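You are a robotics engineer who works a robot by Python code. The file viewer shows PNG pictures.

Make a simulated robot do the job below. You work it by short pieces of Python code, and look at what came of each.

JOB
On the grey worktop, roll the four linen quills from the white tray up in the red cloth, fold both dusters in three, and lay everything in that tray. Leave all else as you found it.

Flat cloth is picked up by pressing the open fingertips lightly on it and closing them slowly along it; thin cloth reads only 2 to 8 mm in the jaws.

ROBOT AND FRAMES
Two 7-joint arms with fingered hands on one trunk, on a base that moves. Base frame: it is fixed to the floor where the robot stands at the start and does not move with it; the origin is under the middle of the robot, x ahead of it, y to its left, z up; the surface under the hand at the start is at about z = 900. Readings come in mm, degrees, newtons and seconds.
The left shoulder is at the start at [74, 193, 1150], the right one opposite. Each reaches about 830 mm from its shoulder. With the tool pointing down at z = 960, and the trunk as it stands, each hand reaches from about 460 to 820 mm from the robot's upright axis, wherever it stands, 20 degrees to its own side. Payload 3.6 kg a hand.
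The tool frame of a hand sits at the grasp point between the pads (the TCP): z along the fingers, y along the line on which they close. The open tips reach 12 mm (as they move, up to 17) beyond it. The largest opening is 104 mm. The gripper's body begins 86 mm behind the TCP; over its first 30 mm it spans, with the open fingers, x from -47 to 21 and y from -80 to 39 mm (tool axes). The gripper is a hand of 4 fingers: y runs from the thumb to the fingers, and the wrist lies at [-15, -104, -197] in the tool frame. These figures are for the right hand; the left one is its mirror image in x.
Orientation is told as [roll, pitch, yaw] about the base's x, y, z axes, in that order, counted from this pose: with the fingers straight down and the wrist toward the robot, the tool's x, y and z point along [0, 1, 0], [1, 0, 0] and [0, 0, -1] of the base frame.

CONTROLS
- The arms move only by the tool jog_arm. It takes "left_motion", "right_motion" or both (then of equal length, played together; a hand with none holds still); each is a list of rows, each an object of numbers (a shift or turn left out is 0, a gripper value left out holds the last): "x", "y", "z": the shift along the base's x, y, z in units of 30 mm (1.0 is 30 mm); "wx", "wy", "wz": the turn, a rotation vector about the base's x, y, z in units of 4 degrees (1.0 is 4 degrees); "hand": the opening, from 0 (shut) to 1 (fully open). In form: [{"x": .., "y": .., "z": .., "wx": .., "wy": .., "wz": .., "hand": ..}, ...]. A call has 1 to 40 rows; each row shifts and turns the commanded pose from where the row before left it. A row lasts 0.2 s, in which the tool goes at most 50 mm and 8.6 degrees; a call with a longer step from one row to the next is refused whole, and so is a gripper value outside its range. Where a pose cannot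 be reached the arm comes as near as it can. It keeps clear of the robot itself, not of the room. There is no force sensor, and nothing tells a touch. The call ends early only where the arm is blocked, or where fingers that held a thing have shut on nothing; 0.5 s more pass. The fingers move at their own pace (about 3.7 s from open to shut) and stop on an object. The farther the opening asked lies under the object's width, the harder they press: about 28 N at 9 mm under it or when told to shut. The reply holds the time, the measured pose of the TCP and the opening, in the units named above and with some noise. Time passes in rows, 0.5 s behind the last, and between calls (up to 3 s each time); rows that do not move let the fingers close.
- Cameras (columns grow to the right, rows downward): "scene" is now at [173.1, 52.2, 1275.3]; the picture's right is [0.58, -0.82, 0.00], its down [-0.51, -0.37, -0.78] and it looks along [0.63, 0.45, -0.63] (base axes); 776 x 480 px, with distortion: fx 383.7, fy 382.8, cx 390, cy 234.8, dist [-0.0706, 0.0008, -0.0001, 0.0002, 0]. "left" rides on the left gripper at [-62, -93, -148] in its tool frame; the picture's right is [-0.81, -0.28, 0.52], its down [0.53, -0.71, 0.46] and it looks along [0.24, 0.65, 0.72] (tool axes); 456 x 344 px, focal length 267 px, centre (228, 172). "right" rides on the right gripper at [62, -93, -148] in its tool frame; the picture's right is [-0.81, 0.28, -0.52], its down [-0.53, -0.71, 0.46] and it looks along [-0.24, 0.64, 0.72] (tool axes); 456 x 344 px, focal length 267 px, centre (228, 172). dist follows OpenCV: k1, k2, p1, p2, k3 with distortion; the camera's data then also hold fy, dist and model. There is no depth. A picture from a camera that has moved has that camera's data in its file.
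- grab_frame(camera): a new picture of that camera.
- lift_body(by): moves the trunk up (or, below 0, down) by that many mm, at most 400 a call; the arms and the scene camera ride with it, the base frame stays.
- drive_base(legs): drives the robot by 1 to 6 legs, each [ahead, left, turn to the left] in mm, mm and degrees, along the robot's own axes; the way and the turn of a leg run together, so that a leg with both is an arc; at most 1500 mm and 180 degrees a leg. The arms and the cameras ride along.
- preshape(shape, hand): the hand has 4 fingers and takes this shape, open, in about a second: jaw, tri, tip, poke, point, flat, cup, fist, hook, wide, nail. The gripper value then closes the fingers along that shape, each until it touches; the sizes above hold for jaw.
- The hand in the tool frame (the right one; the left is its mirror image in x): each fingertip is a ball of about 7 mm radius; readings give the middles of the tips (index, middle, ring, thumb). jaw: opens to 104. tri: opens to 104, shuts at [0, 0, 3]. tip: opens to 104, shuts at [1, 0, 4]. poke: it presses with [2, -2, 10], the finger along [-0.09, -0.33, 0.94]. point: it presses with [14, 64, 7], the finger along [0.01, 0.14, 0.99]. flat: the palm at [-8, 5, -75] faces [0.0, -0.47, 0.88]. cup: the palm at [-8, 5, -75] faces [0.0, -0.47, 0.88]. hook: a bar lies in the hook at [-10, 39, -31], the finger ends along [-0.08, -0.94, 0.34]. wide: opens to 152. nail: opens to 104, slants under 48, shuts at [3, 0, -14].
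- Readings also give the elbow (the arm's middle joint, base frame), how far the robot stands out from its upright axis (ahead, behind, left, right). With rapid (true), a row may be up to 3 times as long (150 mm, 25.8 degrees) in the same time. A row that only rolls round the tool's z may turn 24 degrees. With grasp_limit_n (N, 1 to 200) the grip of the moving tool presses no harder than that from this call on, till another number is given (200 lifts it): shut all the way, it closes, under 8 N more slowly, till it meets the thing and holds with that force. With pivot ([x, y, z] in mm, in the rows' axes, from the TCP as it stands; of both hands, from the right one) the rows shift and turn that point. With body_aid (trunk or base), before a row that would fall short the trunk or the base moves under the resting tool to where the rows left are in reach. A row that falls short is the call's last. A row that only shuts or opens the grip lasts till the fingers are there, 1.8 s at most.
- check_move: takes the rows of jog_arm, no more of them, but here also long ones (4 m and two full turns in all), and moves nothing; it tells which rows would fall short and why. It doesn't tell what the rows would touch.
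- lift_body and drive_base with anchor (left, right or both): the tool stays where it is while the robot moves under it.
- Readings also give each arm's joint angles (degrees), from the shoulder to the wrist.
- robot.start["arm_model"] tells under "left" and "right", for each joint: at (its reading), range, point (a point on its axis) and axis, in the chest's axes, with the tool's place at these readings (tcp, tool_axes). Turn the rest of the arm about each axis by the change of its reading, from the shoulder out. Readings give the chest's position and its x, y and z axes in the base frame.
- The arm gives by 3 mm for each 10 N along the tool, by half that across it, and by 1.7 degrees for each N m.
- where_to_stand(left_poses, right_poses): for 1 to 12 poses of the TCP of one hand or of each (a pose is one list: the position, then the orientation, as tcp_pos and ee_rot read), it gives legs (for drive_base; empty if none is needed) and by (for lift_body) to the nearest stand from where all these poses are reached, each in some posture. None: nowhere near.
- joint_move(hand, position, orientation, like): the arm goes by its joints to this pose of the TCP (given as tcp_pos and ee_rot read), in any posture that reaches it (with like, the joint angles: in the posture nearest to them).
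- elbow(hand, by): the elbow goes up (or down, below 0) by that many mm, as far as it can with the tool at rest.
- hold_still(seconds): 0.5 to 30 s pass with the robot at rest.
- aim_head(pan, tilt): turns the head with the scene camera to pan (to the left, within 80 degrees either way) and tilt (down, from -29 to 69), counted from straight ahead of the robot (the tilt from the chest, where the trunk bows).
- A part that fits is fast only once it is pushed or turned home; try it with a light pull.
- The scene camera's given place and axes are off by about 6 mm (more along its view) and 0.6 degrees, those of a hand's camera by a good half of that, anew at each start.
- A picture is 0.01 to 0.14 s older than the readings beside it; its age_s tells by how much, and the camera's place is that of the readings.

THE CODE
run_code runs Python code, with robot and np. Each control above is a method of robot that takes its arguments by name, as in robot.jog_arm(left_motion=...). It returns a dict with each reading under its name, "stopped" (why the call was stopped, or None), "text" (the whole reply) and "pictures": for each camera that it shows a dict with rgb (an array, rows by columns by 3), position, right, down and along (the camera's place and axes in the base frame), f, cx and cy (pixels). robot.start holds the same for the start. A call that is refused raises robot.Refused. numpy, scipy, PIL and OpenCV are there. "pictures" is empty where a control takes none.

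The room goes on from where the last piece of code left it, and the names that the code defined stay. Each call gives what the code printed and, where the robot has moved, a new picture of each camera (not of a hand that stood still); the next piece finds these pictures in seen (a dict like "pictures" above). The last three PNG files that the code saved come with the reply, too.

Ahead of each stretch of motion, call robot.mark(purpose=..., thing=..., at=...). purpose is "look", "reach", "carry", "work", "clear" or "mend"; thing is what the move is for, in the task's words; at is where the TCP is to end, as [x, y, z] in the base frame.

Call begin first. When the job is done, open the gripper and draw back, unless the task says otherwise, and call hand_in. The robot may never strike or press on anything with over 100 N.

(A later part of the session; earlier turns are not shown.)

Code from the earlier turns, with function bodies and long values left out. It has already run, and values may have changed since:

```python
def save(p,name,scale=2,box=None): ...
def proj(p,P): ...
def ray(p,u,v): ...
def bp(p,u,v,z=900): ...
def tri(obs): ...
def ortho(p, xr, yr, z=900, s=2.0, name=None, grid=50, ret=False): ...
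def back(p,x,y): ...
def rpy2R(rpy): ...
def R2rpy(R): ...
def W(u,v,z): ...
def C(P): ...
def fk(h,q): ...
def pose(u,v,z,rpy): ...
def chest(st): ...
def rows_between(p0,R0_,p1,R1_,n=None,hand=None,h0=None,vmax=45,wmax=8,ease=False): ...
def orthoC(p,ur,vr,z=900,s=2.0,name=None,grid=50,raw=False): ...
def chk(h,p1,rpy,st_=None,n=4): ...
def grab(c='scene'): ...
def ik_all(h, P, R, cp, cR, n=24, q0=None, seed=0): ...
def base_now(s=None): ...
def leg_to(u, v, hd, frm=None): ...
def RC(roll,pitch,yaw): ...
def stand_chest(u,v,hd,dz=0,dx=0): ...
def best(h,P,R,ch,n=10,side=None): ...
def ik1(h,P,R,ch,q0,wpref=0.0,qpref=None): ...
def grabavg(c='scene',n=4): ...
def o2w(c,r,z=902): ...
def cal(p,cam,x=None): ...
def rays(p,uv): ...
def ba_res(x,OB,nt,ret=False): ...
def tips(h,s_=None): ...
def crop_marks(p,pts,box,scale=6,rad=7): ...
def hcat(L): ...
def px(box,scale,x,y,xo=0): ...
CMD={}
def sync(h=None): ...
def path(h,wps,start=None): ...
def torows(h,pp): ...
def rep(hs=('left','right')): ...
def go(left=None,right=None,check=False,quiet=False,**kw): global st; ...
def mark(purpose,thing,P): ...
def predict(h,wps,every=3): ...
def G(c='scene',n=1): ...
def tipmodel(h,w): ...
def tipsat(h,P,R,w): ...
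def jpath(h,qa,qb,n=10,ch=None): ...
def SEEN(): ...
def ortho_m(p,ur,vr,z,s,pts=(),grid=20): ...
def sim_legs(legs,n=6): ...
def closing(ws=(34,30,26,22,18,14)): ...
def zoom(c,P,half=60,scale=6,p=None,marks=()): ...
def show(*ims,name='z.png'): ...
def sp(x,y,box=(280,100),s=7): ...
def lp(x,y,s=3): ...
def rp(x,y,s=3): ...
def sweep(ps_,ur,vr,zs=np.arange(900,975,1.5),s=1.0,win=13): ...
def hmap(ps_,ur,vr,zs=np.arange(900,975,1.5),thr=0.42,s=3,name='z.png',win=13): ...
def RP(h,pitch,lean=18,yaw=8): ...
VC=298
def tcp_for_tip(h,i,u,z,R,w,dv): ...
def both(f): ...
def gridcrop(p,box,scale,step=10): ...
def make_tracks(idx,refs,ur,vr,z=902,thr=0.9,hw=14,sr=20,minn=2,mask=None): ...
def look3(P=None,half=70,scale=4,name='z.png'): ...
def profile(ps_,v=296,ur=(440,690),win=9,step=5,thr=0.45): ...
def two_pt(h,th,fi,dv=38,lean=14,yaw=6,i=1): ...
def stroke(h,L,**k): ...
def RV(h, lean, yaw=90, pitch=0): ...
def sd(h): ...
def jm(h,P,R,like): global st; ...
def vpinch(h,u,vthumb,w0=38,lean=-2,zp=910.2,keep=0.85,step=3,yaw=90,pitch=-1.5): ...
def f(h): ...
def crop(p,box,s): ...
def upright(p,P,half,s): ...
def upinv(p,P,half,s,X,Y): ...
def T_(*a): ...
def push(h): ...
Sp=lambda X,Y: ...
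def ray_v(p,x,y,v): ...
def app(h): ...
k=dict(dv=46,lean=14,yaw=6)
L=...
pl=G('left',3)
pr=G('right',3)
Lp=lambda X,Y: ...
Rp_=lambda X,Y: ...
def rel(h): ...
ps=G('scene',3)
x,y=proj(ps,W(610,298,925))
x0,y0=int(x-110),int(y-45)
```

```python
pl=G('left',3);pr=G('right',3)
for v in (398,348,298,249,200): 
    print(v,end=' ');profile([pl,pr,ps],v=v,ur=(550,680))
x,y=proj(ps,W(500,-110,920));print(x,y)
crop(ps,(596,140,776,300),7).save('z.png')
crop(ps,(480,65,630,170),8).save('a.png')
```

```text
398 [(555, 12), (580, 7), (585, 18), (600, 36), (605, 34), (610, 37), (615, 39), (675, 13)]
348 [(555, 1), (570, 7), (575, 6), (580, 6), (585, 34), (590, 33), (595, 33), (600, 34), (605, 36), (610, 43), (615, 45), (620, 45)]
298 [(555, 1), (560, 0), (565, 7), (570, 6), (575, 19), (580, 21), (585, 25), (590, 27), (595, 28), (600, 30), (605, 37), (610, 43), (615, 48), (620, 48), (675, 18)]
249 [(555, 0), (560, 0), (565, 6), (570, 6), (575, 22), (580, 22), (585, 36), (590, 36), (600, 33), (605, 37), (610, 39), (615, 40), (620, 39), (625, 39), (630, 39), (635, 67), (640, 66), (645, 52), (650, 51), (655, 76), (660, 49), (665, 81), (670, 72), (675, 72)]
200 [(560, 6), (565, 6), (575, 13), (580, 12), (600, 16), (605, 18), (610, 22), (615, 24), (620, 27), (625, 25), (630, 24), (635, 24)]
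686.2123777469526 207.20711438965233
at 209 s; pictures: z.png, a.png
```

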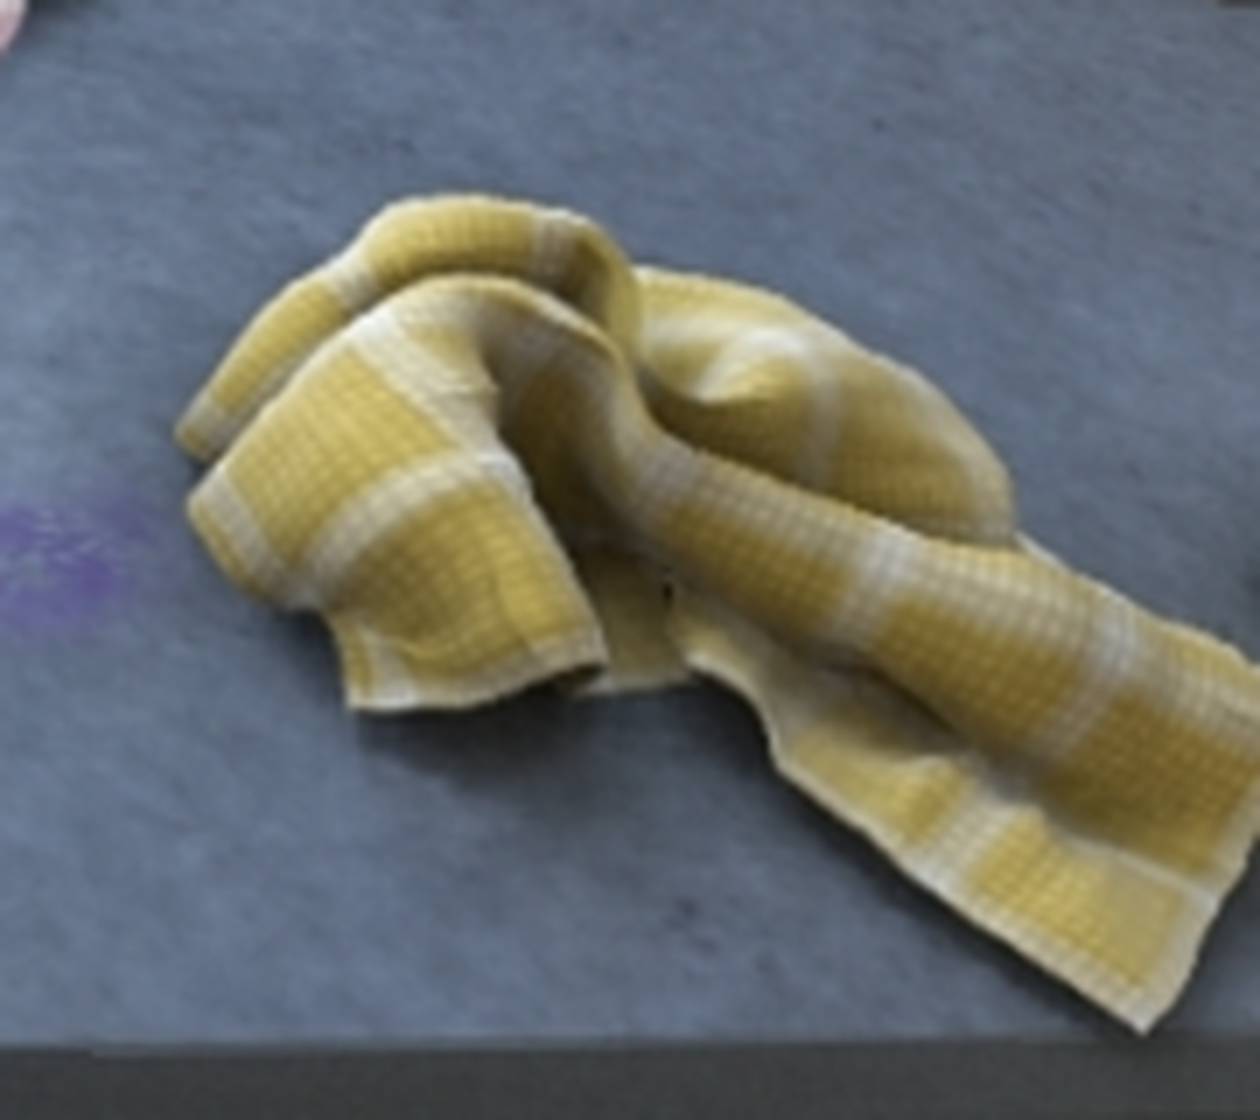

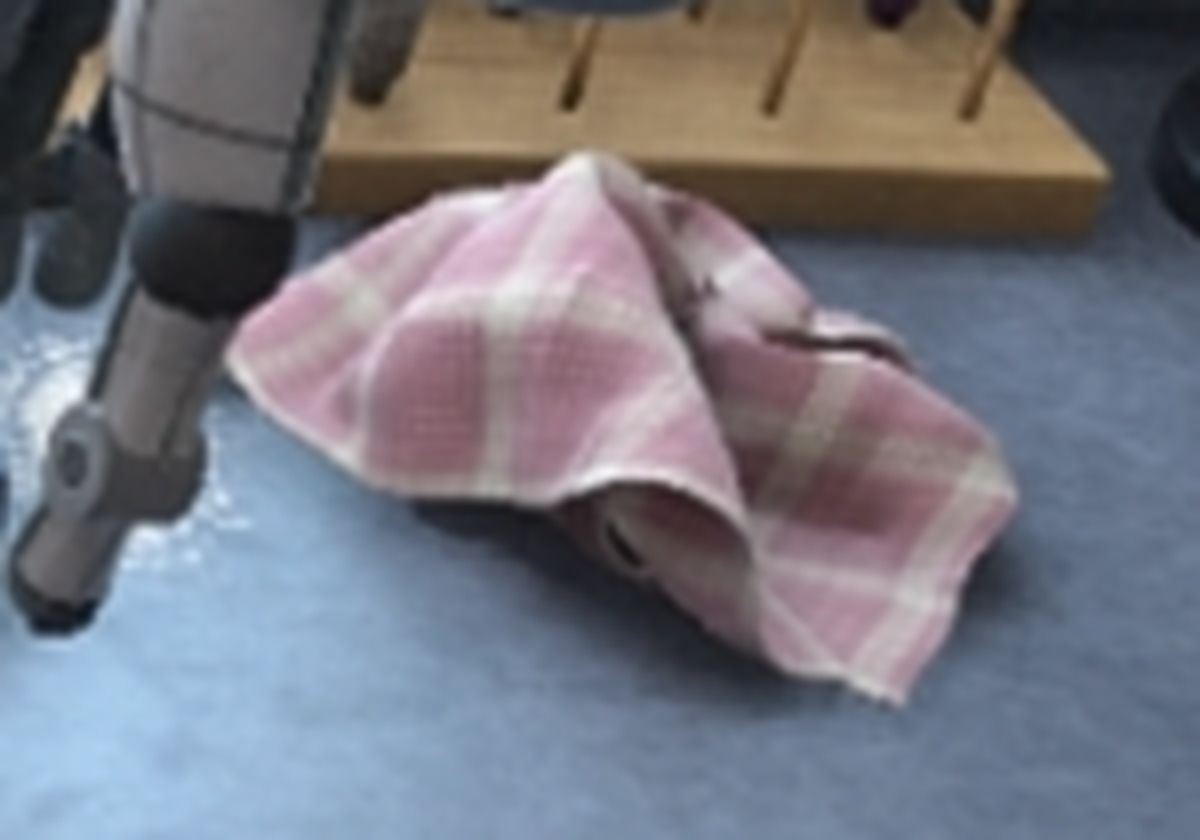

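```python
print(base_now())
leg=leg_to(-150,10,0)
print(leg)
mark('reach','yellow duster',W(480,-90,1020))
st=robot.drive_base(legs=[[float(a) for a in leg]]); sync(); rep(); print(base_now())
for k_ in st:
    if 'stand' in k_ or 'out' in k_: print(k_,st[k_])
print([ (j['range']) for j in robot.start['arm_model']['right']['joints']] if 'joints' in robot.start['arm_model']['right'] else robot.start['arm_model']['right'].keys())
```

```text
(-68.8, 290.6, 0.7)
[-82.91307784604578, -280.1004871622742, -0.7]
left tcp [ 482.4  119.8 1019.6] rpy [-13.7  -5.3  -6.7] w 71.3 err [0. 0. 0.] elbow [ 167.3  399.4 1163. ] q [121.0, 44.0, -84.0, 96.0, 69.0, -59.0, 54.0]
   tips [[523.7, 108.0, 1021.8], [524.9, 124.2, 1016.7], [527.6, 141.4, 1017.0], [439.6, 124.9, 1013.4]]
right tcp [ 482.2  -99.8 1020.3] rpy [13.6 -5.   6. ] w 71.9 err [0. 0. 0.] elbow [ 171.7 -379.7 1146. ] q [116.0, 44.0, -78.0, 96.0, 66.0, -63.0, 54.0]
   tips [[523.1, -88.4, 1022.2], [525.8, -104.6, 1017.6], [527.7, -122.6, 1017.6], [439.6, -103.5, 1014.1]]
t 211.9 chest z 1162.2 stopped None
(-145.5, 8.0, 0.6)
stands out [700.0, 260.0, 460.0, 460.0]
dict_keys(['at', 'range', 'point', 'axis', 'slides', 'tcp', 'tool_axes'])
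at 212 s; pictures: scene, right, left
```

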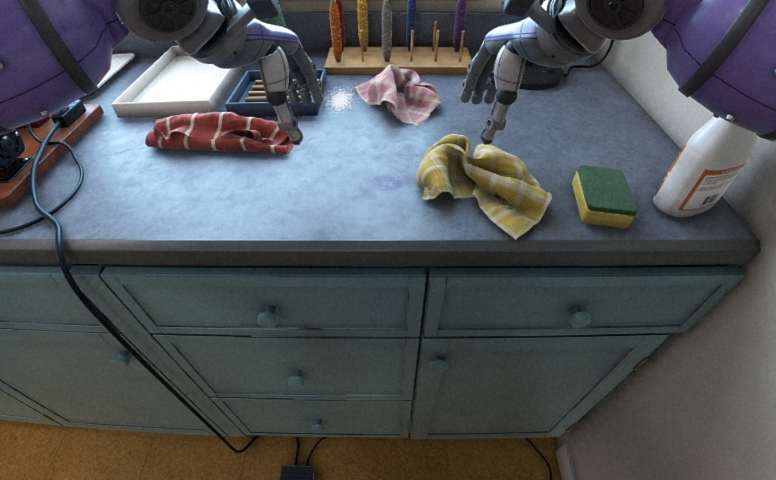

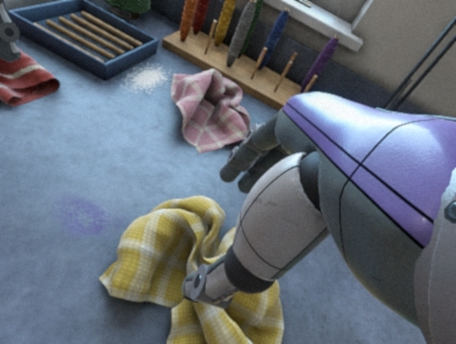

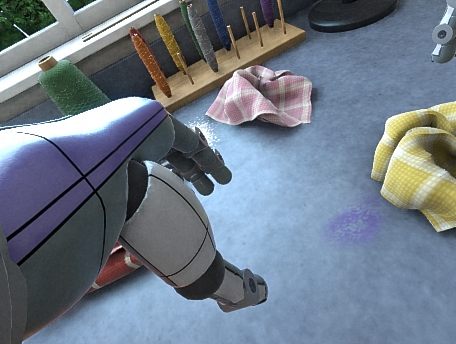

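```python
print(robot.start['arm_model']['right']['range'])
ps_old=ps
ps=G('scene',5);pl=G('left',4);pr=G('right',4)
crop(ps,(400,120,570,250),8).save('z.png')
crop(pr,(80,180,300,344),6).save('a.png')
crop(pl,(340,80,456,250),6).save('b.png')
```

```text
[[-66.0, 170.0], [-23.0, 147.0], [-147.0, 147.0], [2.0, 144.0], [-164.0, 164.0], [-115.0, 115.0], [-172.0, 172.0]]
at 212 s; pictures: z.png, a.png, b.png
```

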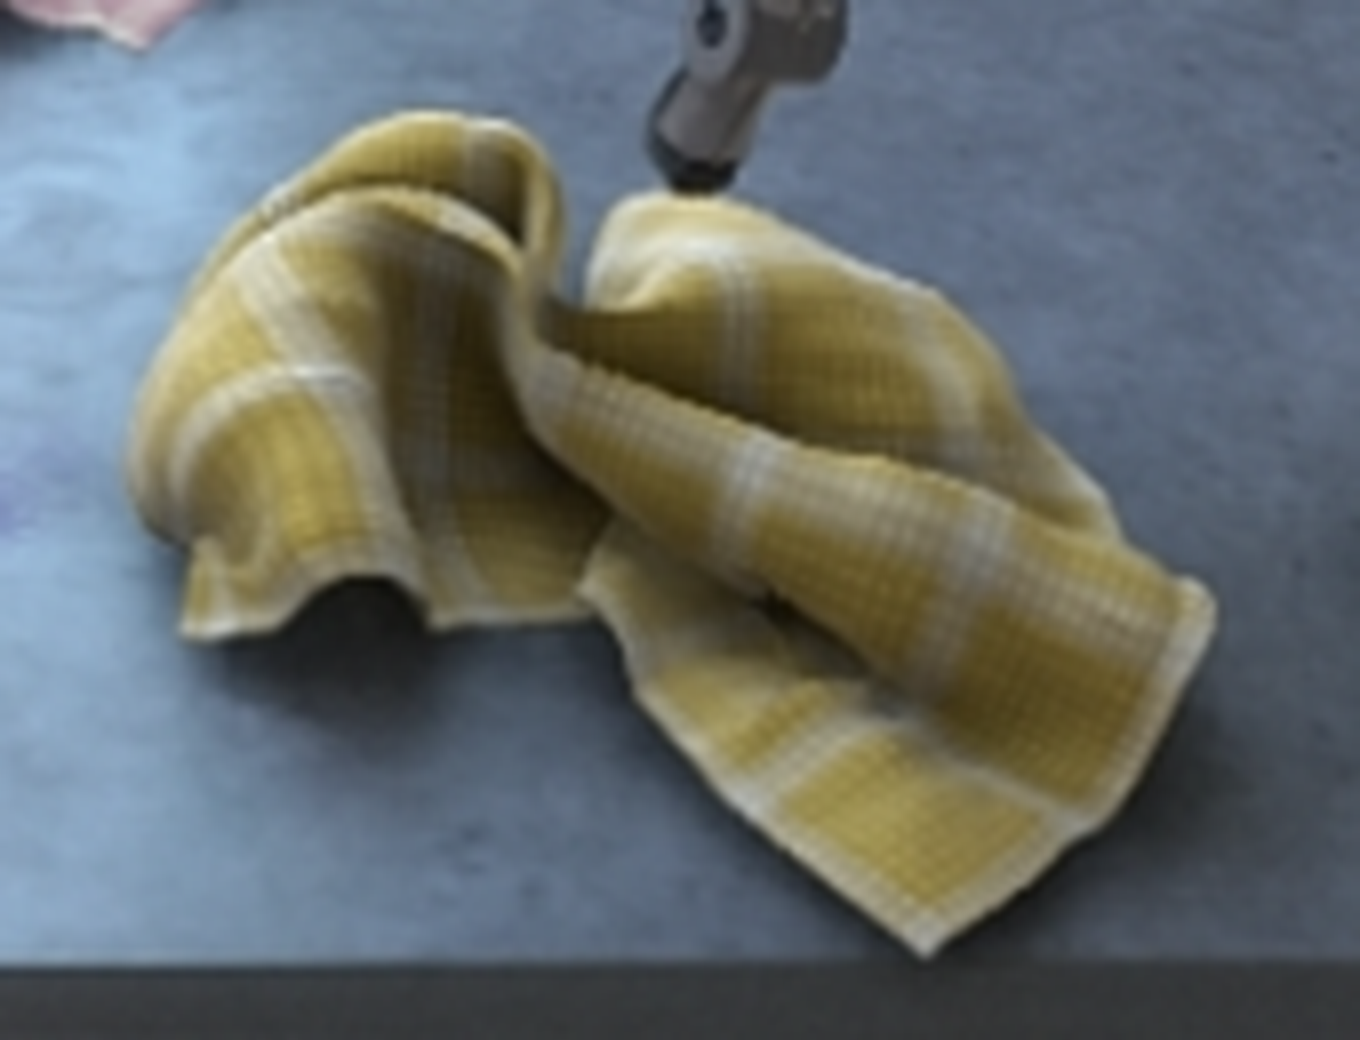

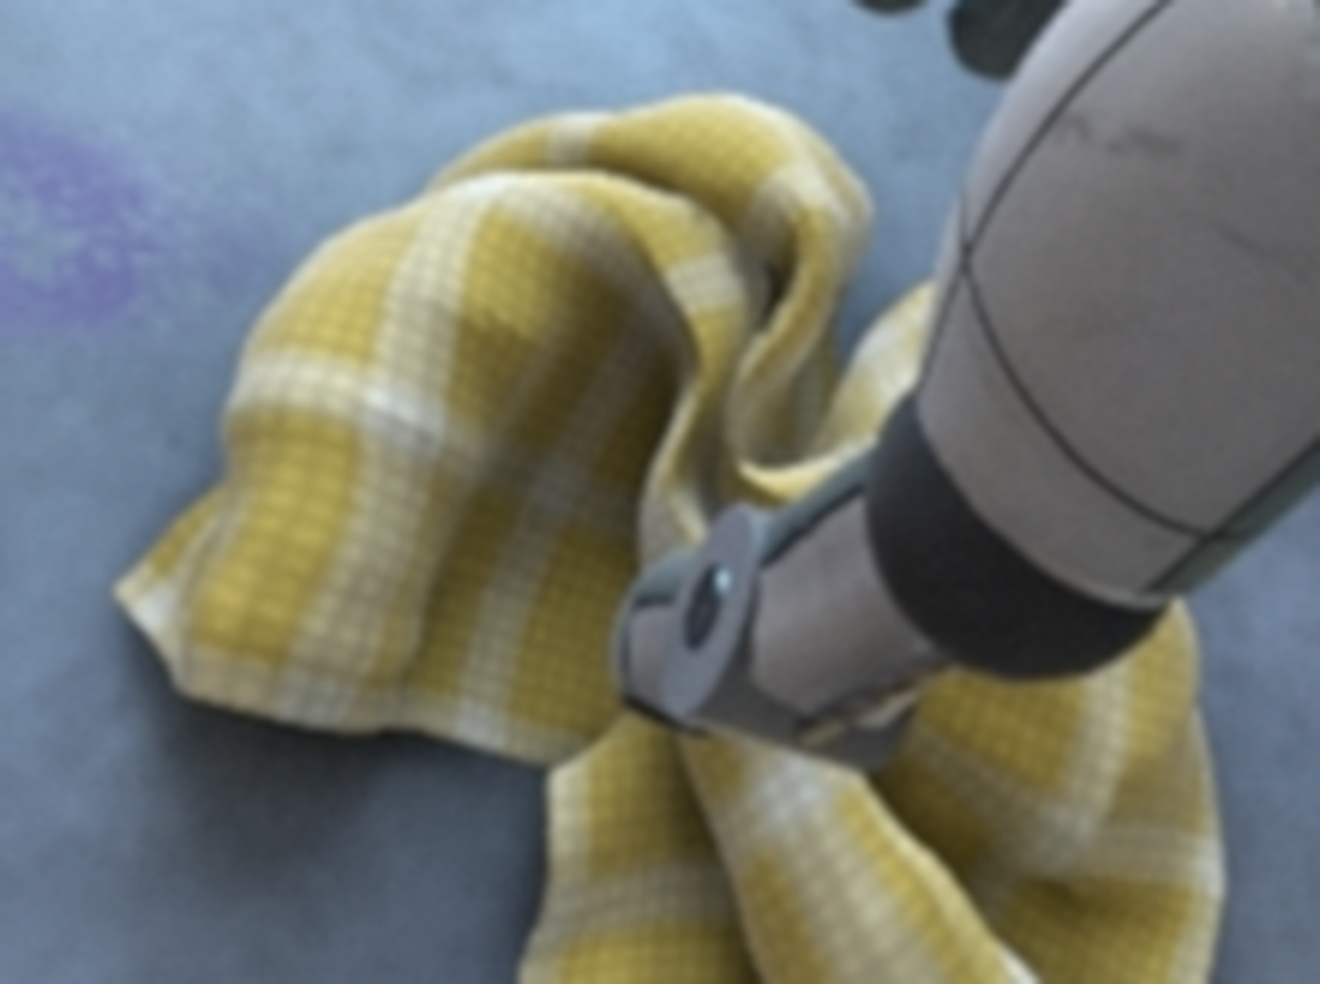

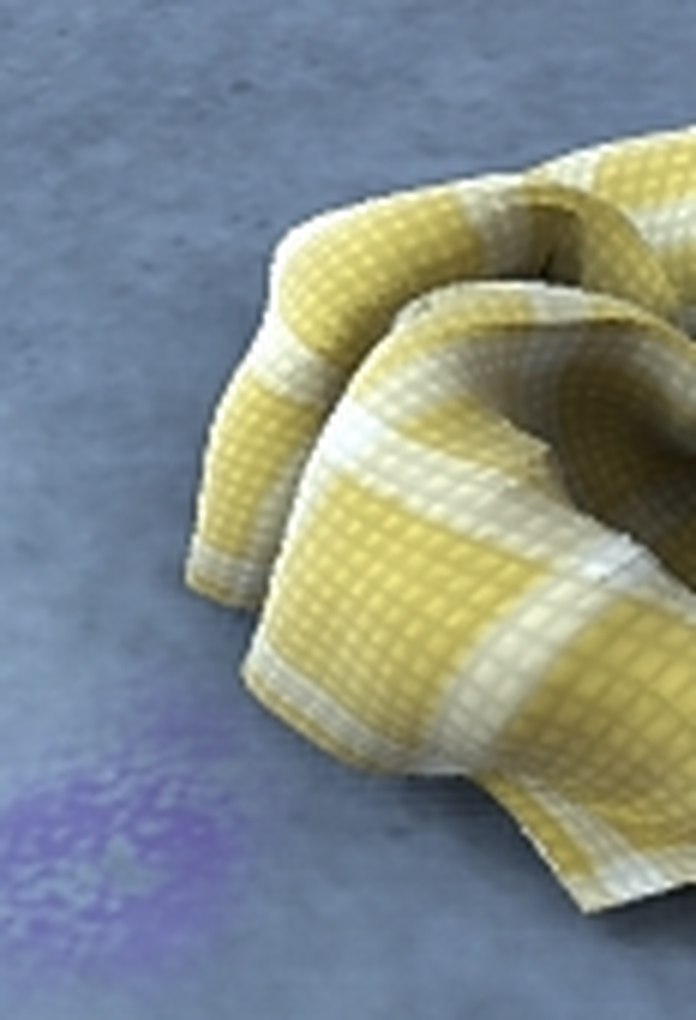

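```python
S_=lambda X,Y:(ps,400+X/8-0.5,120+Y/8-0.5)
O_=lambda X,Y:(ps_old,596+X/7-0.5,140+Y/7-0.5)
R_=lambda X,Y:(pr,80+X/6-0.5,180+Y/6-0.5)
L_=lambda X,Y:(pl,340+X/6-0.5,80+Y/6-0.5)
print('A',T_(S_(180,635),R_(115,592),L_(588,912),O_(350,708)))
print('A2',T_(S_(180,635),R_(115,592),L_(588,912)))
print('A kink',T_(S_(275,628),R_(178,688),O_(470,708)))
print('arch',T_(S_(385,575),R_(310,727),O_(597,668)))
print('arch foot',T_(S_(432,628),O_(575,692)))
print('A side',T_(S_(197,540),R_(222,485),L_(470,778)))
print('side low',T_(O_(190,505),L_(247,675)))
print('side2',T_(O_(178,435),L_(188,580)))
print('B',T_(S_(928,958),O_(1145,1030)))
print('B edge stripe',T_(S_(748,808),O_(940,880)))
print('B edge kink',T_(S_(637,690),O_(775,762)))
print('B edge fold',T_(S_(580,588),R_(550,772),O_(690,660)))
print('B side',T_(S_(1095,830),O_(1222,890)))
print('counter edge',[np.round(C(bp(ps,*S_(X,Y)[1:],901)),1) for X,Y in ((100,965),(1200,960))])
```

```text
A (array([449. , -32.9, 906.5]), array([[ 0.3,  0.5],
       [-0.6, -0.7],
       [-0.6, -0.4],
       [ 0.5,  0. ]]))
A2 (array([448.7, -32.9, 907. ]), array([[ 0.4,  0.4],
       [-0.7, -0.6],
       [-0.1, -0.5]]))
A kink (array([441.2, -48.9, 914.6]), array([[ 0.8,  0.7],
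       [-0.7, -2.5],
       [ 0.6,  0.2]]))
arch (array([441.6, -67.5, 925.7]), array([[ 1.4,  0.9],
       [-1.6, -2.6],
       [ 0.3, -0.2]]))
arch foot (array([450.3, -76.6, 908.8]), array([[ 0.1, -0.4],
       [-0.1,  0.5]]))
A side (array([470.4, -36.4, 909.8]), array([[-0.1,  0.8],
       [ 0.9, -3. ],
       [ 2.3,  0.8]]))
side low (array([508.2, -27.5, 902.8]), array([[-0., -0.],
       [ 0., -0.]]))
side2 (array([530.3, -34.3, 902.2]), array([[-0.1, -0. ],
       [ 0.1, -0. ]]))
B (array([ 373. , -147.5,  906.3]), array([[ 0.1, -0.3],
       [-0.1,  0.3]]))
B edge stripe (array([ 404. , -123.7,  909.6]), array([[ 0.1, -0.3],
       [-0.1,  0.4]]))
B edge kink (array([ 435.1, -110.5,  907.1]), array([[-0.,  0.],
       [ 0., -0.]]))
B edge fold (array([ 454.8, -101.8,  913. ]), array([[-0.6,  0.2],
       [ 0.6, -1. ],
       [ 0.9,  0.4]]))
B side (array([ 401.2, -181.6,  908.3]), array([[ 0.2, -0.9],
       [-0.2,  0.9]]))
counter edge [array([376. , -15.8, 901. ]), array([ 377.1, -194.3,  901. ])]
at 212 s; pictures: none, as the robot has not moved
```

```python
for w in (0,10,20,34,50): print(w,np.round(tipmodel('right',w),1).tolist())
def TH(h,p,R,w,i=3): return W(*p)-R@tipmodel(h,w)[i]
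def tw(h,n,p,R,w,wm=None): return (n,TH(h,p,R,w if wm is None else wm),R,w)
RA=RC(0,-35,-20);RB=RC(0,-50,0)
Lw=[tw('left',7,(415,-10,975),RC(-4,-28,-16),44),tw('left',4,(420,-44,916),RA,34)]
Rw=[tw('right',7,(362,-142,965),RC(4,-40,2),44),tw('right',4,(350,-148,900),RB,34)]
predict('left',Lw,4);predict('right',Rw,4)
go(left=Lw,right=Rw,check=True)
```

```text
0 [[6.0, 7.0, 4.0], [-11.0, 7.0, 4.0], [-27.0, 8.0, 0.0], [-0.0, -8.0, 3.0]]
10 [[6.0, 11.8, 4.2], [-11.0, 11.9, 4.2], [-26.9, 13.0, -0.0], [0.1, -12.8, 2.9]]
20 [[5.9, 16.6, 4.4], [-11.0, 16.8, 4.5], [-26.8, 18.0, -0.1], [0.1, -17.6, 2.8]]
34 [[5.8, 23.3, 4.6], [-10.9, 23.6, 4.8], [-26.6, 25.0, -0.2], [0.2, -24.3, 2.7]]
50 [[5.9, 31.0, 4.6], [-10.9, 31.6, 4.8], [-26.7, 33.0, -0.1], [0.3, -32.1, 2.4]]
0 [ 472.7   94.2 1018.8] [121.0, 43.0, -85.0, 101.0, 62.0, -59.0, 60.0] 0.0 elb [ 171.9  395.2 1160.3] wr [ 350.   169.  1190.3]
4 [ 443.9   11.5 1003.5] [116.0, 35.0, -87.0, 113.0, 34.0, -64.0, 78.0] 0.0 elb [ 194.4  361.5 1136.2] wr [ 288.2   87.8 1145. ]
8 [437.7 -36.6 967.4] [108.0, 28.0, -91.0, 113.0, 11.0, -66.0, 84.0] 0.0 elb [ 206.9  327.2 1097. ] wr [ 262.    43.4 1080.4]
end [103.0, 26.0, -94.0, 110.0, -0.0, -65.0, 88.0] [ 205.3  314.8 1069.4] [ 255.7   31.9 1033.9]
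0 [ 462.7 -108.3 1019.4] [115.0, 50.0, -77.0, 107.0, 58.0, -62.0, 61.0] 0.0 elb [ 153.9 -399.3 1140.8] wr [ 332.5 -176.4 1188. ]
4 [ 401.1 -134.6 1000.7] [103.0, 62.0, -80.0, 134.0, 18.0, -66.0, 83.0] 0.0 elb [  94.8 -444.2 1109.8] wr [ 215.6 -181.2 1116.7]
8 [ 370.4 -146.2  959.2] [88.0, 63.0, -87.0, 140.0, -22.0, -75.0, 95.0] 0.0 elb [  74.3 -445.7 1066. ] wr [ 157.9 -171.7 1024.4]
end [80.0, 59.0, -92.0, 135.0, -38.0, -79.0, 100.0] [  73.  -434.9 1036.6] [ 145.3 -163.3  967. ]
CHECK: every row is in reach
at 212 s; pictures: scene
```

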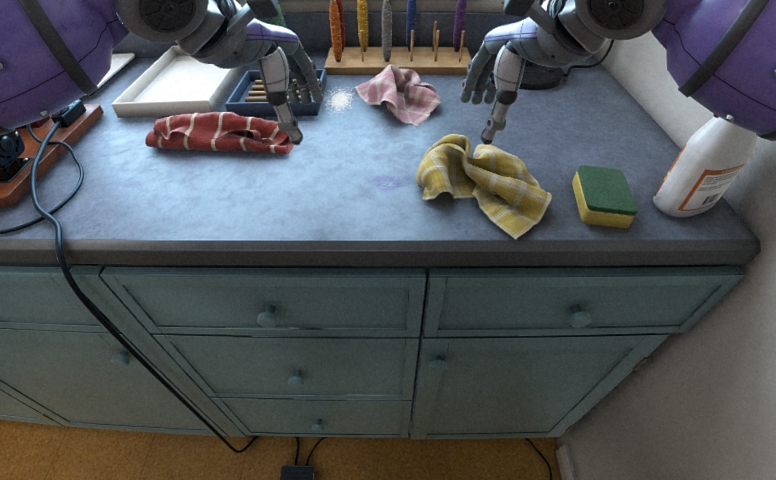

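```python
crop(ps,(540,30,776,480),3).save('z.png')
for nm,x,y,z in (('counter right front',759,243,901),('counter right mid',680,146,901),('floor wall',560,445,0),('floor wall2',563,478,0)):
    print(nm,np.round(C(bp(ps,x,y,z))))
```

```text
counter right front [ 370. -492.  901.]
counter right mid [ 603. -501.  901.]
floor wall [ 356. -506.    0.]
floor wall2 [ 264. -490.    0.]
at 212 s; pictures: z.png
```

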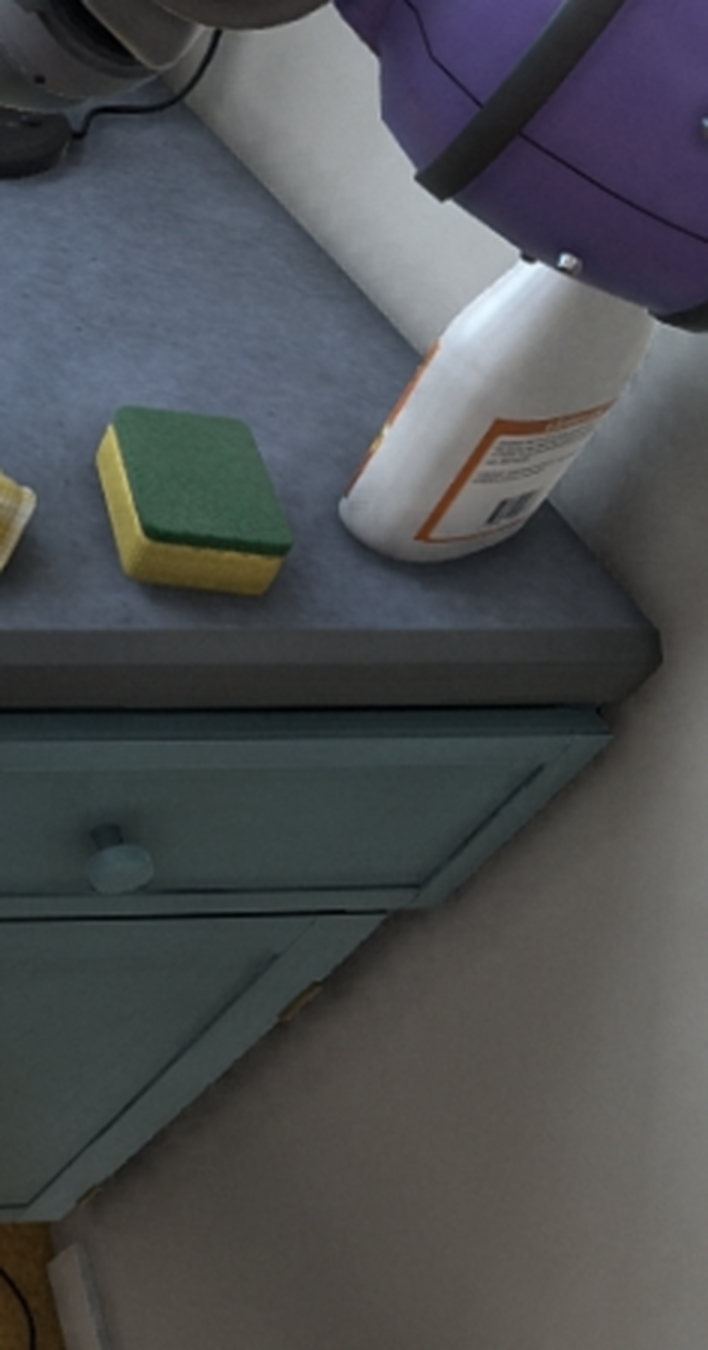

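```python
def swivel(h,P,R,q,zt,ch=None):
    ch=ch if ch is not None else chest(st)
    q=np.array(q,float)
    for it in range(200):
        q,e,pts,mg=ik1(h,P,R,ch,q)
        dz=zt-pts[3][2]
        if abs(dz)<4: break
        best=None
        for j in (0,1,2):
            for s in (-2,2):
                q2=q.copy();q2[j]+=s
                q3,e3,p3,_=ik1(h,P,R,ch,q2)
                if e3<1.5 and (best is None or abs(zt-p3[3][2])<best[0]): best=(abs(zt-p3[3][2]),q3)
        if best is None or best[0]>=abs(dz)-0.2: break
        q=best[1]
    return q
def predq(h,wps,q,every=4,ch=None):
    ch=ch if ch is not None else chest(st)
    for i,(P,R,_) in enumerate(path(h,wps)):
        q,e,pts,mg=ik1(h,P,R,ch,q)
        if i%every==0 or e>2: print(i,C(P),q.round().tolist(),round(e,1),'elb',C(pts[3]),'wr',C(pts[5]))
    print('end',q.round().tolist(),C(pts[3]),C(pts[5]));return q
import time;t0=time.time()
for zt in (1060,1010):
    q=swivel('right',*CMD['right'],st['right_joint angles'],zt);print(zt,q.round(),time.time()-t0)
    predq('right',Rw,q)
```

```text
1060 [ 95.  36. -46.  97.  53. -80.  43.] 5.89056134223938
0 [ 462.7 -108.3 1019.4] [92.0, 40.0, -45.0, 107.0, 48.0, -78.0, 48.0] 0.0 elb [ 161.1 -367.1 1053.7] wr [ 332.5 -176.4 1188. ]
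4 [ 401.1 -134.6 1000.7] [74.0, 54.0, -45.0, 134.0, 18.0, -72.0, 64.0] 0.0 elb [  84.1 -422.1 1024.5] wr [ 215.6 -181.2 1116.6]
8 [ 370.4 -146.2  959.2] [56.0, 57.0, -52.0, 140.0, -21.0, -68.0, 77.0] 0.0 elb [  31.9 -430.2  991.3] wr [ 157.9 -171.6 1024.4]
end [49.0, 54.0, -56.0, 135.0, -40.0, -67.0, 85.0] [  13.4 -421.   968.3] [ 145.3 -163.3  967. ]
1010 [ 90.  31. -37.  97.  48. -85.  39.] 14.151130676269531
0 [ 462.7 -108.3 1019.4] [86.0, 35.0, -36.0, 107.0, 44.0, -84.0, 43.0] 0.0 elb [ 163.2 -346.3 1025.9] wr [ 332.5 -176.4 1188.1]
4 [ 401.1 -134.6 1000.7] [65.0, 48.0, -35.0, 134.0, 18.0, -74.0, 56.0] 0.0 elb [  79.5 -401.9  988. ] wr [ 215.6 -181.2 1116.6]
8 [ 370.4 -146.2  959.2] [45.0, 51.0, -39.0, 140.0, -20.0, -65.0, 68.0] 0.0 elb [  10.6 -410.9  954.6] wr [ 157.9 -171.6 1024.4]
end [37.0, 48.0, -42.0, 135.0, -40.0, -61.0, 76.0] [ -17.3 -400.6  934.3] [ 145.3 -163.3  967. ]
at 212 s; pictures: none, as the robot has not moved
```

```python
ch=stand_chest(-160,85,0)
save=dict(CMD)
d=W(-160,85,0)-W(-145.5,8,0)
for h in CMD: CMD[h]=(save[h][0]+d,save[h][1])
for h,wp in (('left',Lw),('right',Rw)): predq(h,wp,np.array(st[h+'_joint angles'],float),4,ch)
CMD.update(save)
```

```text
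0 [ 461.5  153.8 1018.8] [121.0, 41.0, -85.0, 100.0, 61.0, -60.0, 62.0] 0.0 elb [ 168.   460.4 1159.7] wr [ 338.8  228.6 1190.3]
4 [ 442.4   20.6 1003.5] [117.0, 24.0, -88.0, 104.0, 33.0, -66.0, 81.0] 0.0 elb [ 210.9  376.2 1139.6] wr [ 286.8   96.9 1145. ]
8 [437.7 -39.2 967.4] [112.0, 14.0, -94.0, 101.0, 13.0, -68.0, 88.0] 0.0 elb [ 220.1  326.1 1106. ] wr [ 262.    40.8 1080.4]
end [107.0, 12.0, -97.0, 98.0, 3.0, -67.0, 91.0] [ 216.9  315.  1080.5] [ 255.7   31.9 1033.8]
0 [ 451.4  -48.8 1019.4] [115.0, 51.0, -77.0, 106.0, 59.0, -61.0, 58.0] 0.0 elb [ 132.9 -331.3 1139.5] wr [ 321.3 -116.9 1188. ]
4 [ 399.4 -126.3 1000.7] [102.0, 73.0, -78.0, 130.0, 23.0, -52.0, 77.0] 0.0 elb [  30.4 -396.8 1120.2] wr [ 213.9 -172.9 1116.6]
8 [ 370.9 -146.4  959.2] [86.0, 76.0, -83.0, 135.0, -22.0, -58.0, 101.0] 0.0 elb [ 8.0000e-01 -4.0380e+02  1.0964e+03] wr [ 158.4 -171.9 1024.3]
end [78.0, 72.0, -87.0, 131.0, -40.0, -65.0, 108.0] [   7.2 -395.8 1070.4] [ 145.3 -163.4  967. ]
at 212 s; pictures: none, as the robot has not moved
```

```python
mark('reach','yellow duster',Lw[-1][1])
st=robot.drive_base(legs=[[float(a) for a in leg_to(-160,86,0)]]); sync(); print(base_now())
ps2=G('scene',4)
print('B now',np.round(C(bp(ps2,*proj(ps2,W(373,-147.5,906.3)),906.3)),1))
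pts=[W(449,-33,907),W(373,-147.5,906.3)]
x,y=proj(ps2,W(440,-100,910))
im=crop(ps2,(int(x-85),int(y-65),int(x+85),int(y+65)),7)
from PIL import ImageDraw
d_=ImageDraw.Draw(im)
for P in pts:
    a,b=proj(ps2,P);a=(a+.5-int(x-85))*7;b=(b+.5-int(y-65))*7;d_.ellipse((a-4,b-4,a+4,b+4),outline=(255,0,0))
im.save('z.png')
```

```text
(-160.1, 87.1, 0.0)
B now [ 373.  -147.5  906.3]
at 213 s; pictures: scene, right, left, z.png
```

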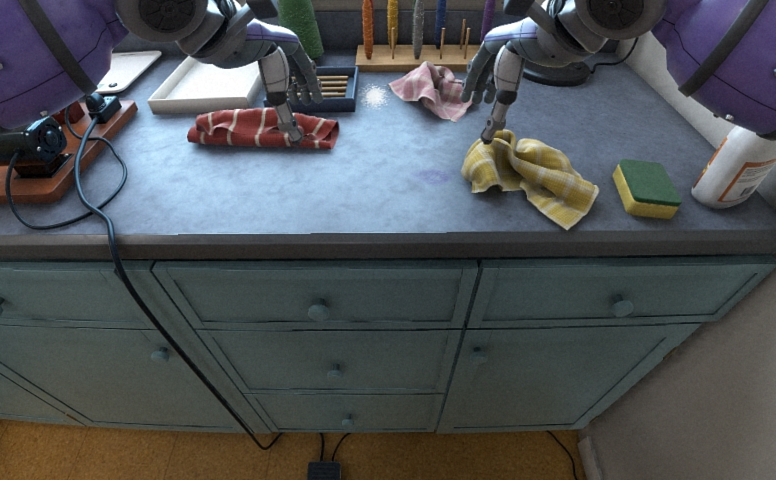

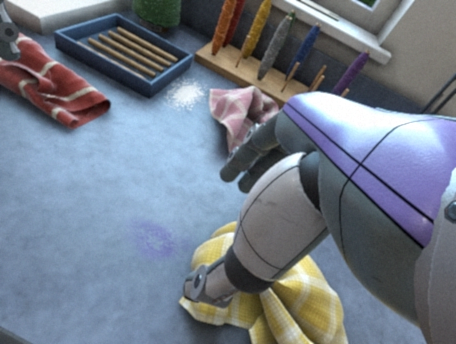

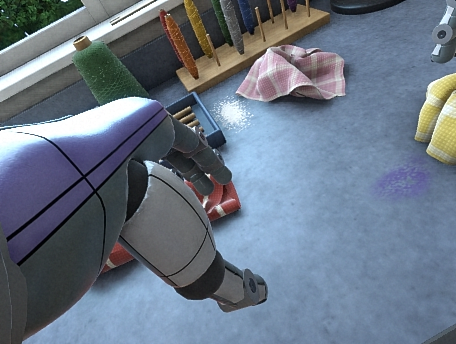

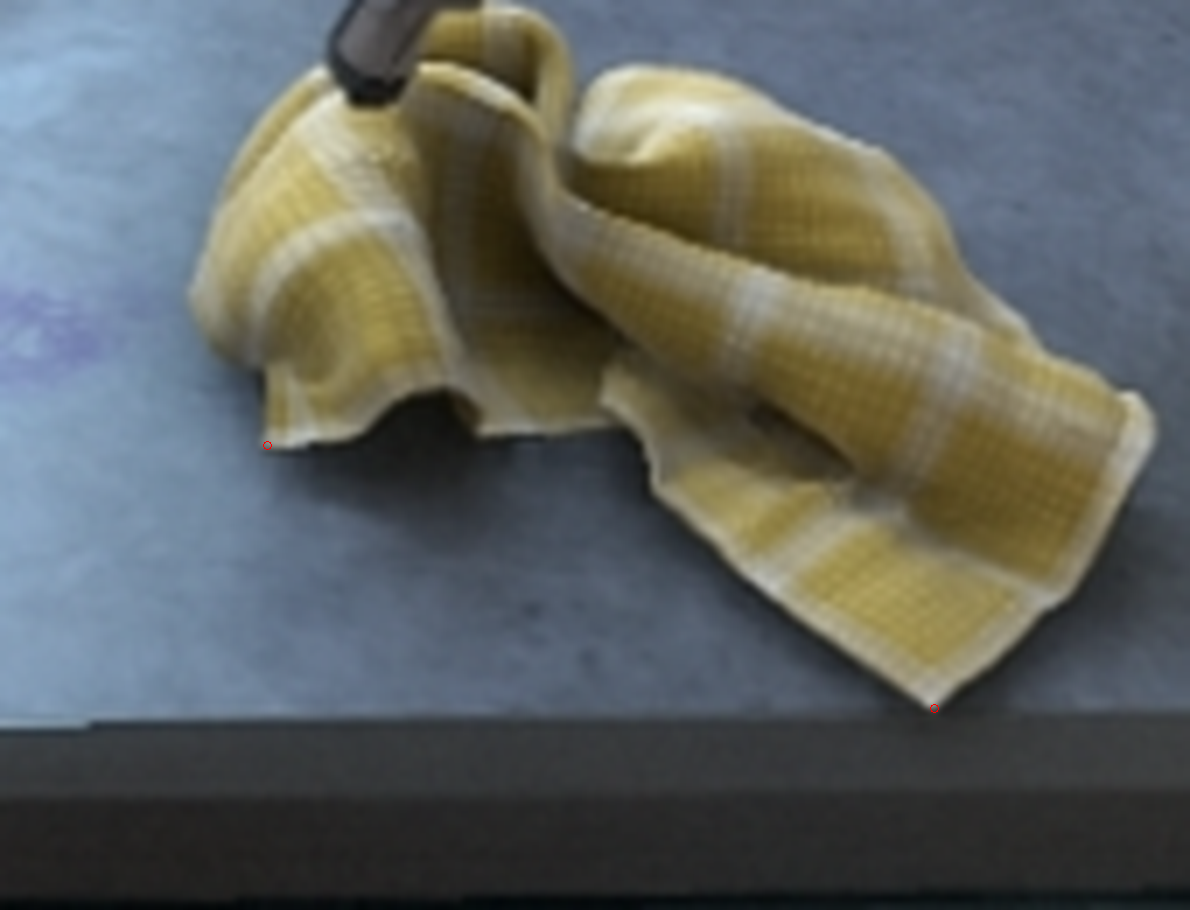

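```python
def FI(h,p,R,w):
    t=tipmodel(h,w);return W(*p)-R@((t[0]+t[1])/2)
RA=RC(0,-35,-18);RB=RC(0,-45,0)
Lw=[tw('left',9,(412,-20,975),RC(-4,-28,-16),44),tw('left',4,(422,-50,916),RA,34),tw('left',2,(436,-54,910),RA,34),tw('left',2,(456,-54,909.8),RA,34)]
Rw=[(9,FI('right',(388,-142,985),RC(4,-36,2),48),RC(4,-36,2),48),(5,FI('right',(386,-149,928),RB,44),RB,44),(3,FI('right',(393,-149,919),RB,44),RB,44)]
mark('reach','yellow duster corners',Lw[-1][1])
ok=go(left=Lw,right=Rw)
ps=G('scene',3);pl=G('left',3);pr=G('right',3)
def zz(p,P,half,s):
    x,y=proj(p,P);return np.array(crop(p,(int(x-half),int(y-half),int(x+half),int(y+half)),s))
show(np.array(upright(pl,W(450,-50,912),70,5)),np.array(upright(pr,W(385,-149,905),70,5)),name='a.png')
show(zz(ps,W(430,-90,910),90,5),name='z.png')
```

```text
left tcp [473.1 -58.5 926. ] rpy [  0.  -35.  -18.1] w 34.6 err [-0.4  1.   0.1] elbow [ 217.7  291.8 1086. ] q [108.0, 8.0, -98.0, 87.0, 4.0, -61.0, 92.0]
   tips [[492.3, -71.0, 936.2], [497.2, -55.7, 936.1], [500.3, -39.3, 939.7], [455.1, -53.2, 909.6]]
right tcp [ 369.1 -146.3  901.4] rpy [  0.  -45.1   0.2] w 44.6 err [-0.5  0.1 -1. ] elbow [  11.7 -390.4 1071. ] q [79.0, 71.0, -87.0, 129.0, -34.0, -62.0, 106.0]
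   tips [[392.1, -140.1, 918.8], [391.3, -157.3, 919.3], [391.1, -173.8, 921.9], [349.7, -146.4, 878.3]]
t 217.8 chest z 1162.9 stopped None
at 218 s; pictures: scene, right, left, a.png, z.png
```

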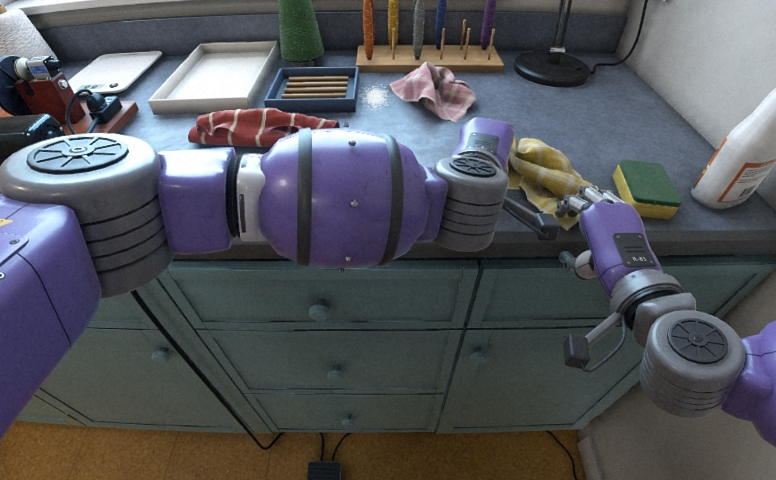

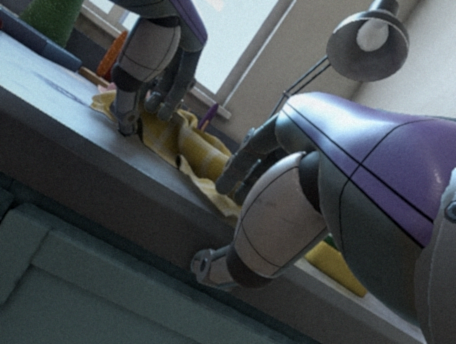

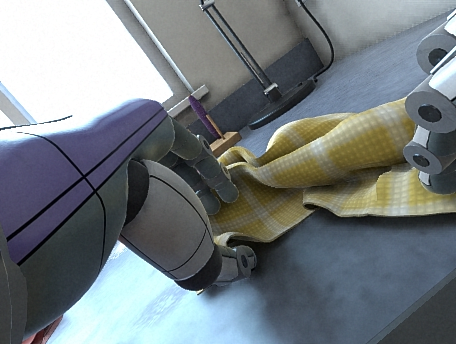

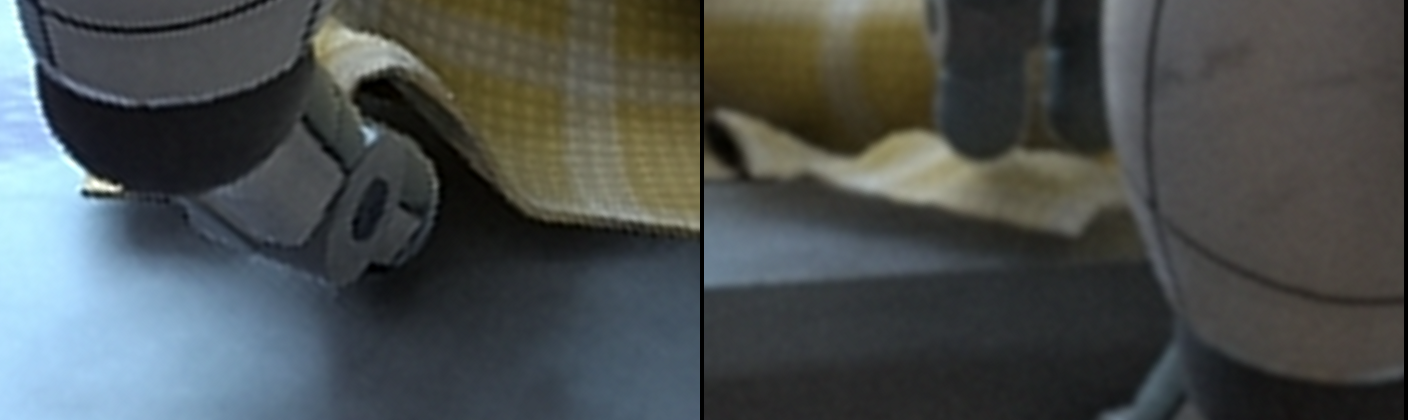

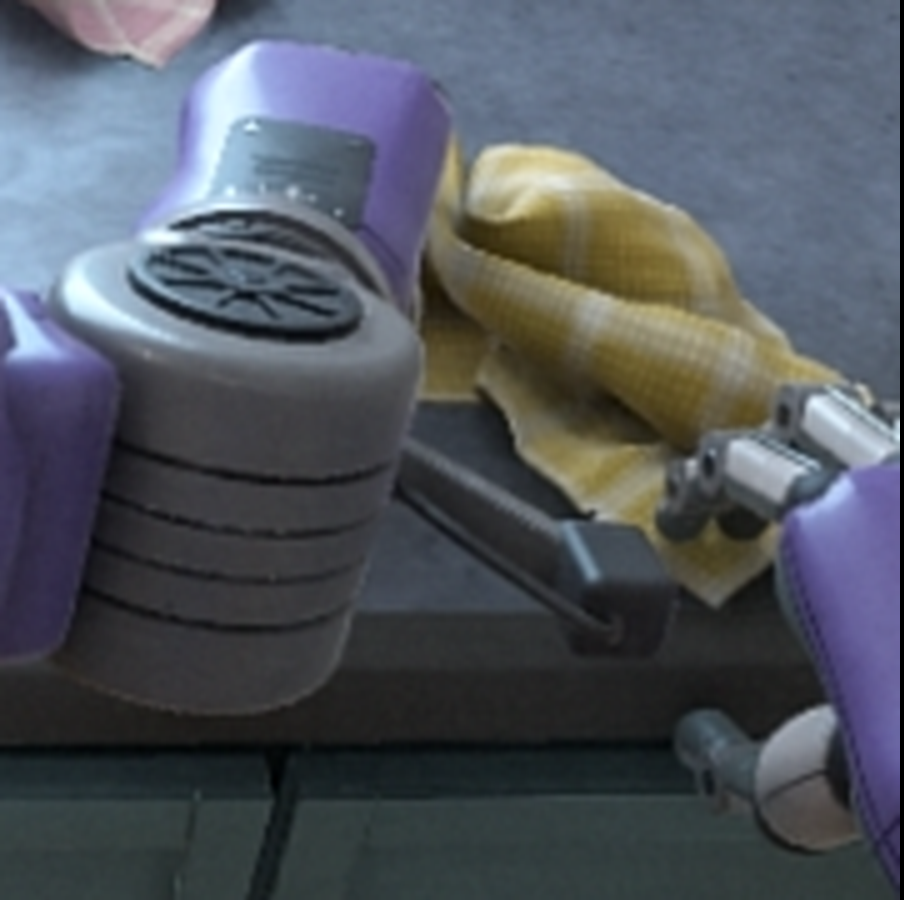

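```python
def marks(p,P,half,s,pts,up=True):
    x,y=proj(p,P);bx,by=int(x-half),int(y-half)
    im=crop(p,(bx,by,bx+2*half,by+2*half),s);d_=ImageDraw.Draw(im)
    for Q in pts:
        a,b=proj(p,Q);a=(a+.5-bx)*s;b=(b+.5-by)*s;d_.ellipse((a-4,b-4,a+4,b+4),outline=(255,0,0),width=2)
    return np.array(im),(bx,by)
pts=[W(449,-33,907),W(441.2,-48.9,914.6),W(441.6,-67.5,925.7),W(450.3,-76.6,908.8),tips('left')[3]]
a,o1=marks(pr,W(455,-54,915),45,9,pts);b,o2=marks(pl,W(455,-54,915),60,7,pts)
show(a,b);print(o1,o2)
```

```text
(87, 77) (181, 192)
at 218 s; pictures: z.png
```

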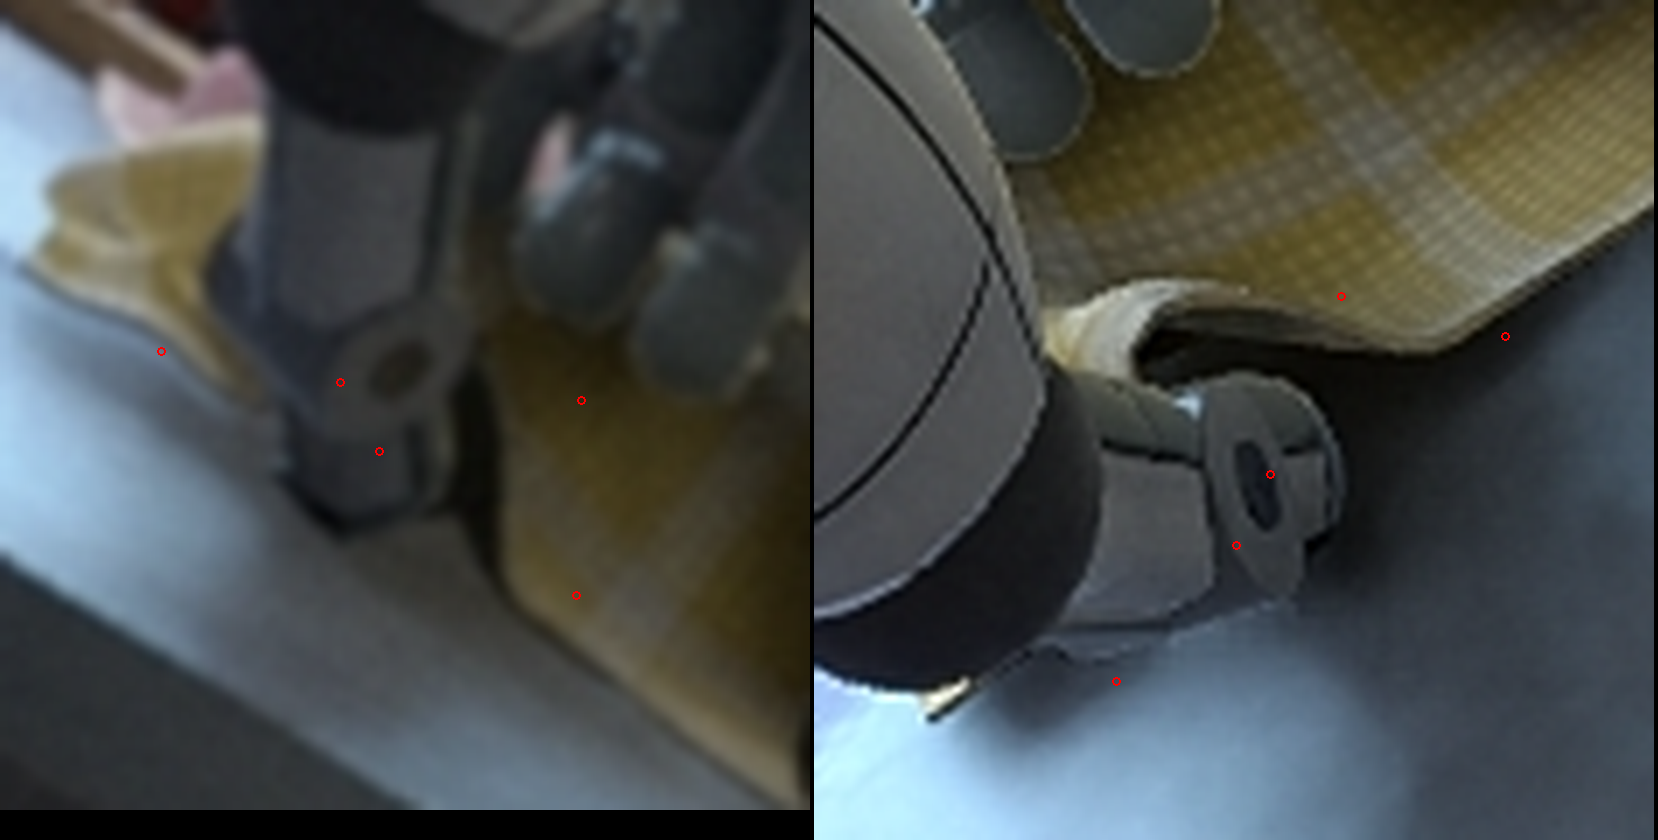

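```python
R_=lambda X,Y:(pr,87+X/9-0.5,77+Y/9-0.5)
L_=lambda X,Y:(pl,181+(X-814)/7-0.5,192+Y/7-0.5)
print('A',T_(R_(22,262),L_(930,720)))
print('foot',T_(R_(520,610),L_(1435,350)))
print('thumb disc',T_(R_(398,368),L_(1257,487)))
print('kink on table',np.round(C(bp(pr,*R_(265,410)[1:],903)),1))
for z in (915,920,925,930): print('arch top',z,np.round(C(bp(pl,*L_(1165,318)[1:],z)),1))
print(C(pl['position']),C(pr['position']))
```

```text
A (array([467.2, -13.5, 904.7]), array([[-0.2, -0.1],
       [ 0.2, -0.2]]))
foot (array([467.2, -71.7, 902.2]), array([[-0.2, -0.1],
       [ 0.1, -0.2]]))
thumb disc (array([438.6, -53.1, 918.9]), array([[ 0.3,  0.2],
       [-0.3,  0.4]]))
kink on table [486.9 -36.6 903. ]
arch top 915 [482.3 -52.2 915. ]
arch top 920 [471.3 -53.1 920. ]
arch top 925 [460.3 -54.  925. ]
arch top 930 [449.3 -55.  930. ]
[306.2 -67.1 995. ] [201.1 -88.2 937.9]
at 218 s; pictures: none, as the robot has not moved
```

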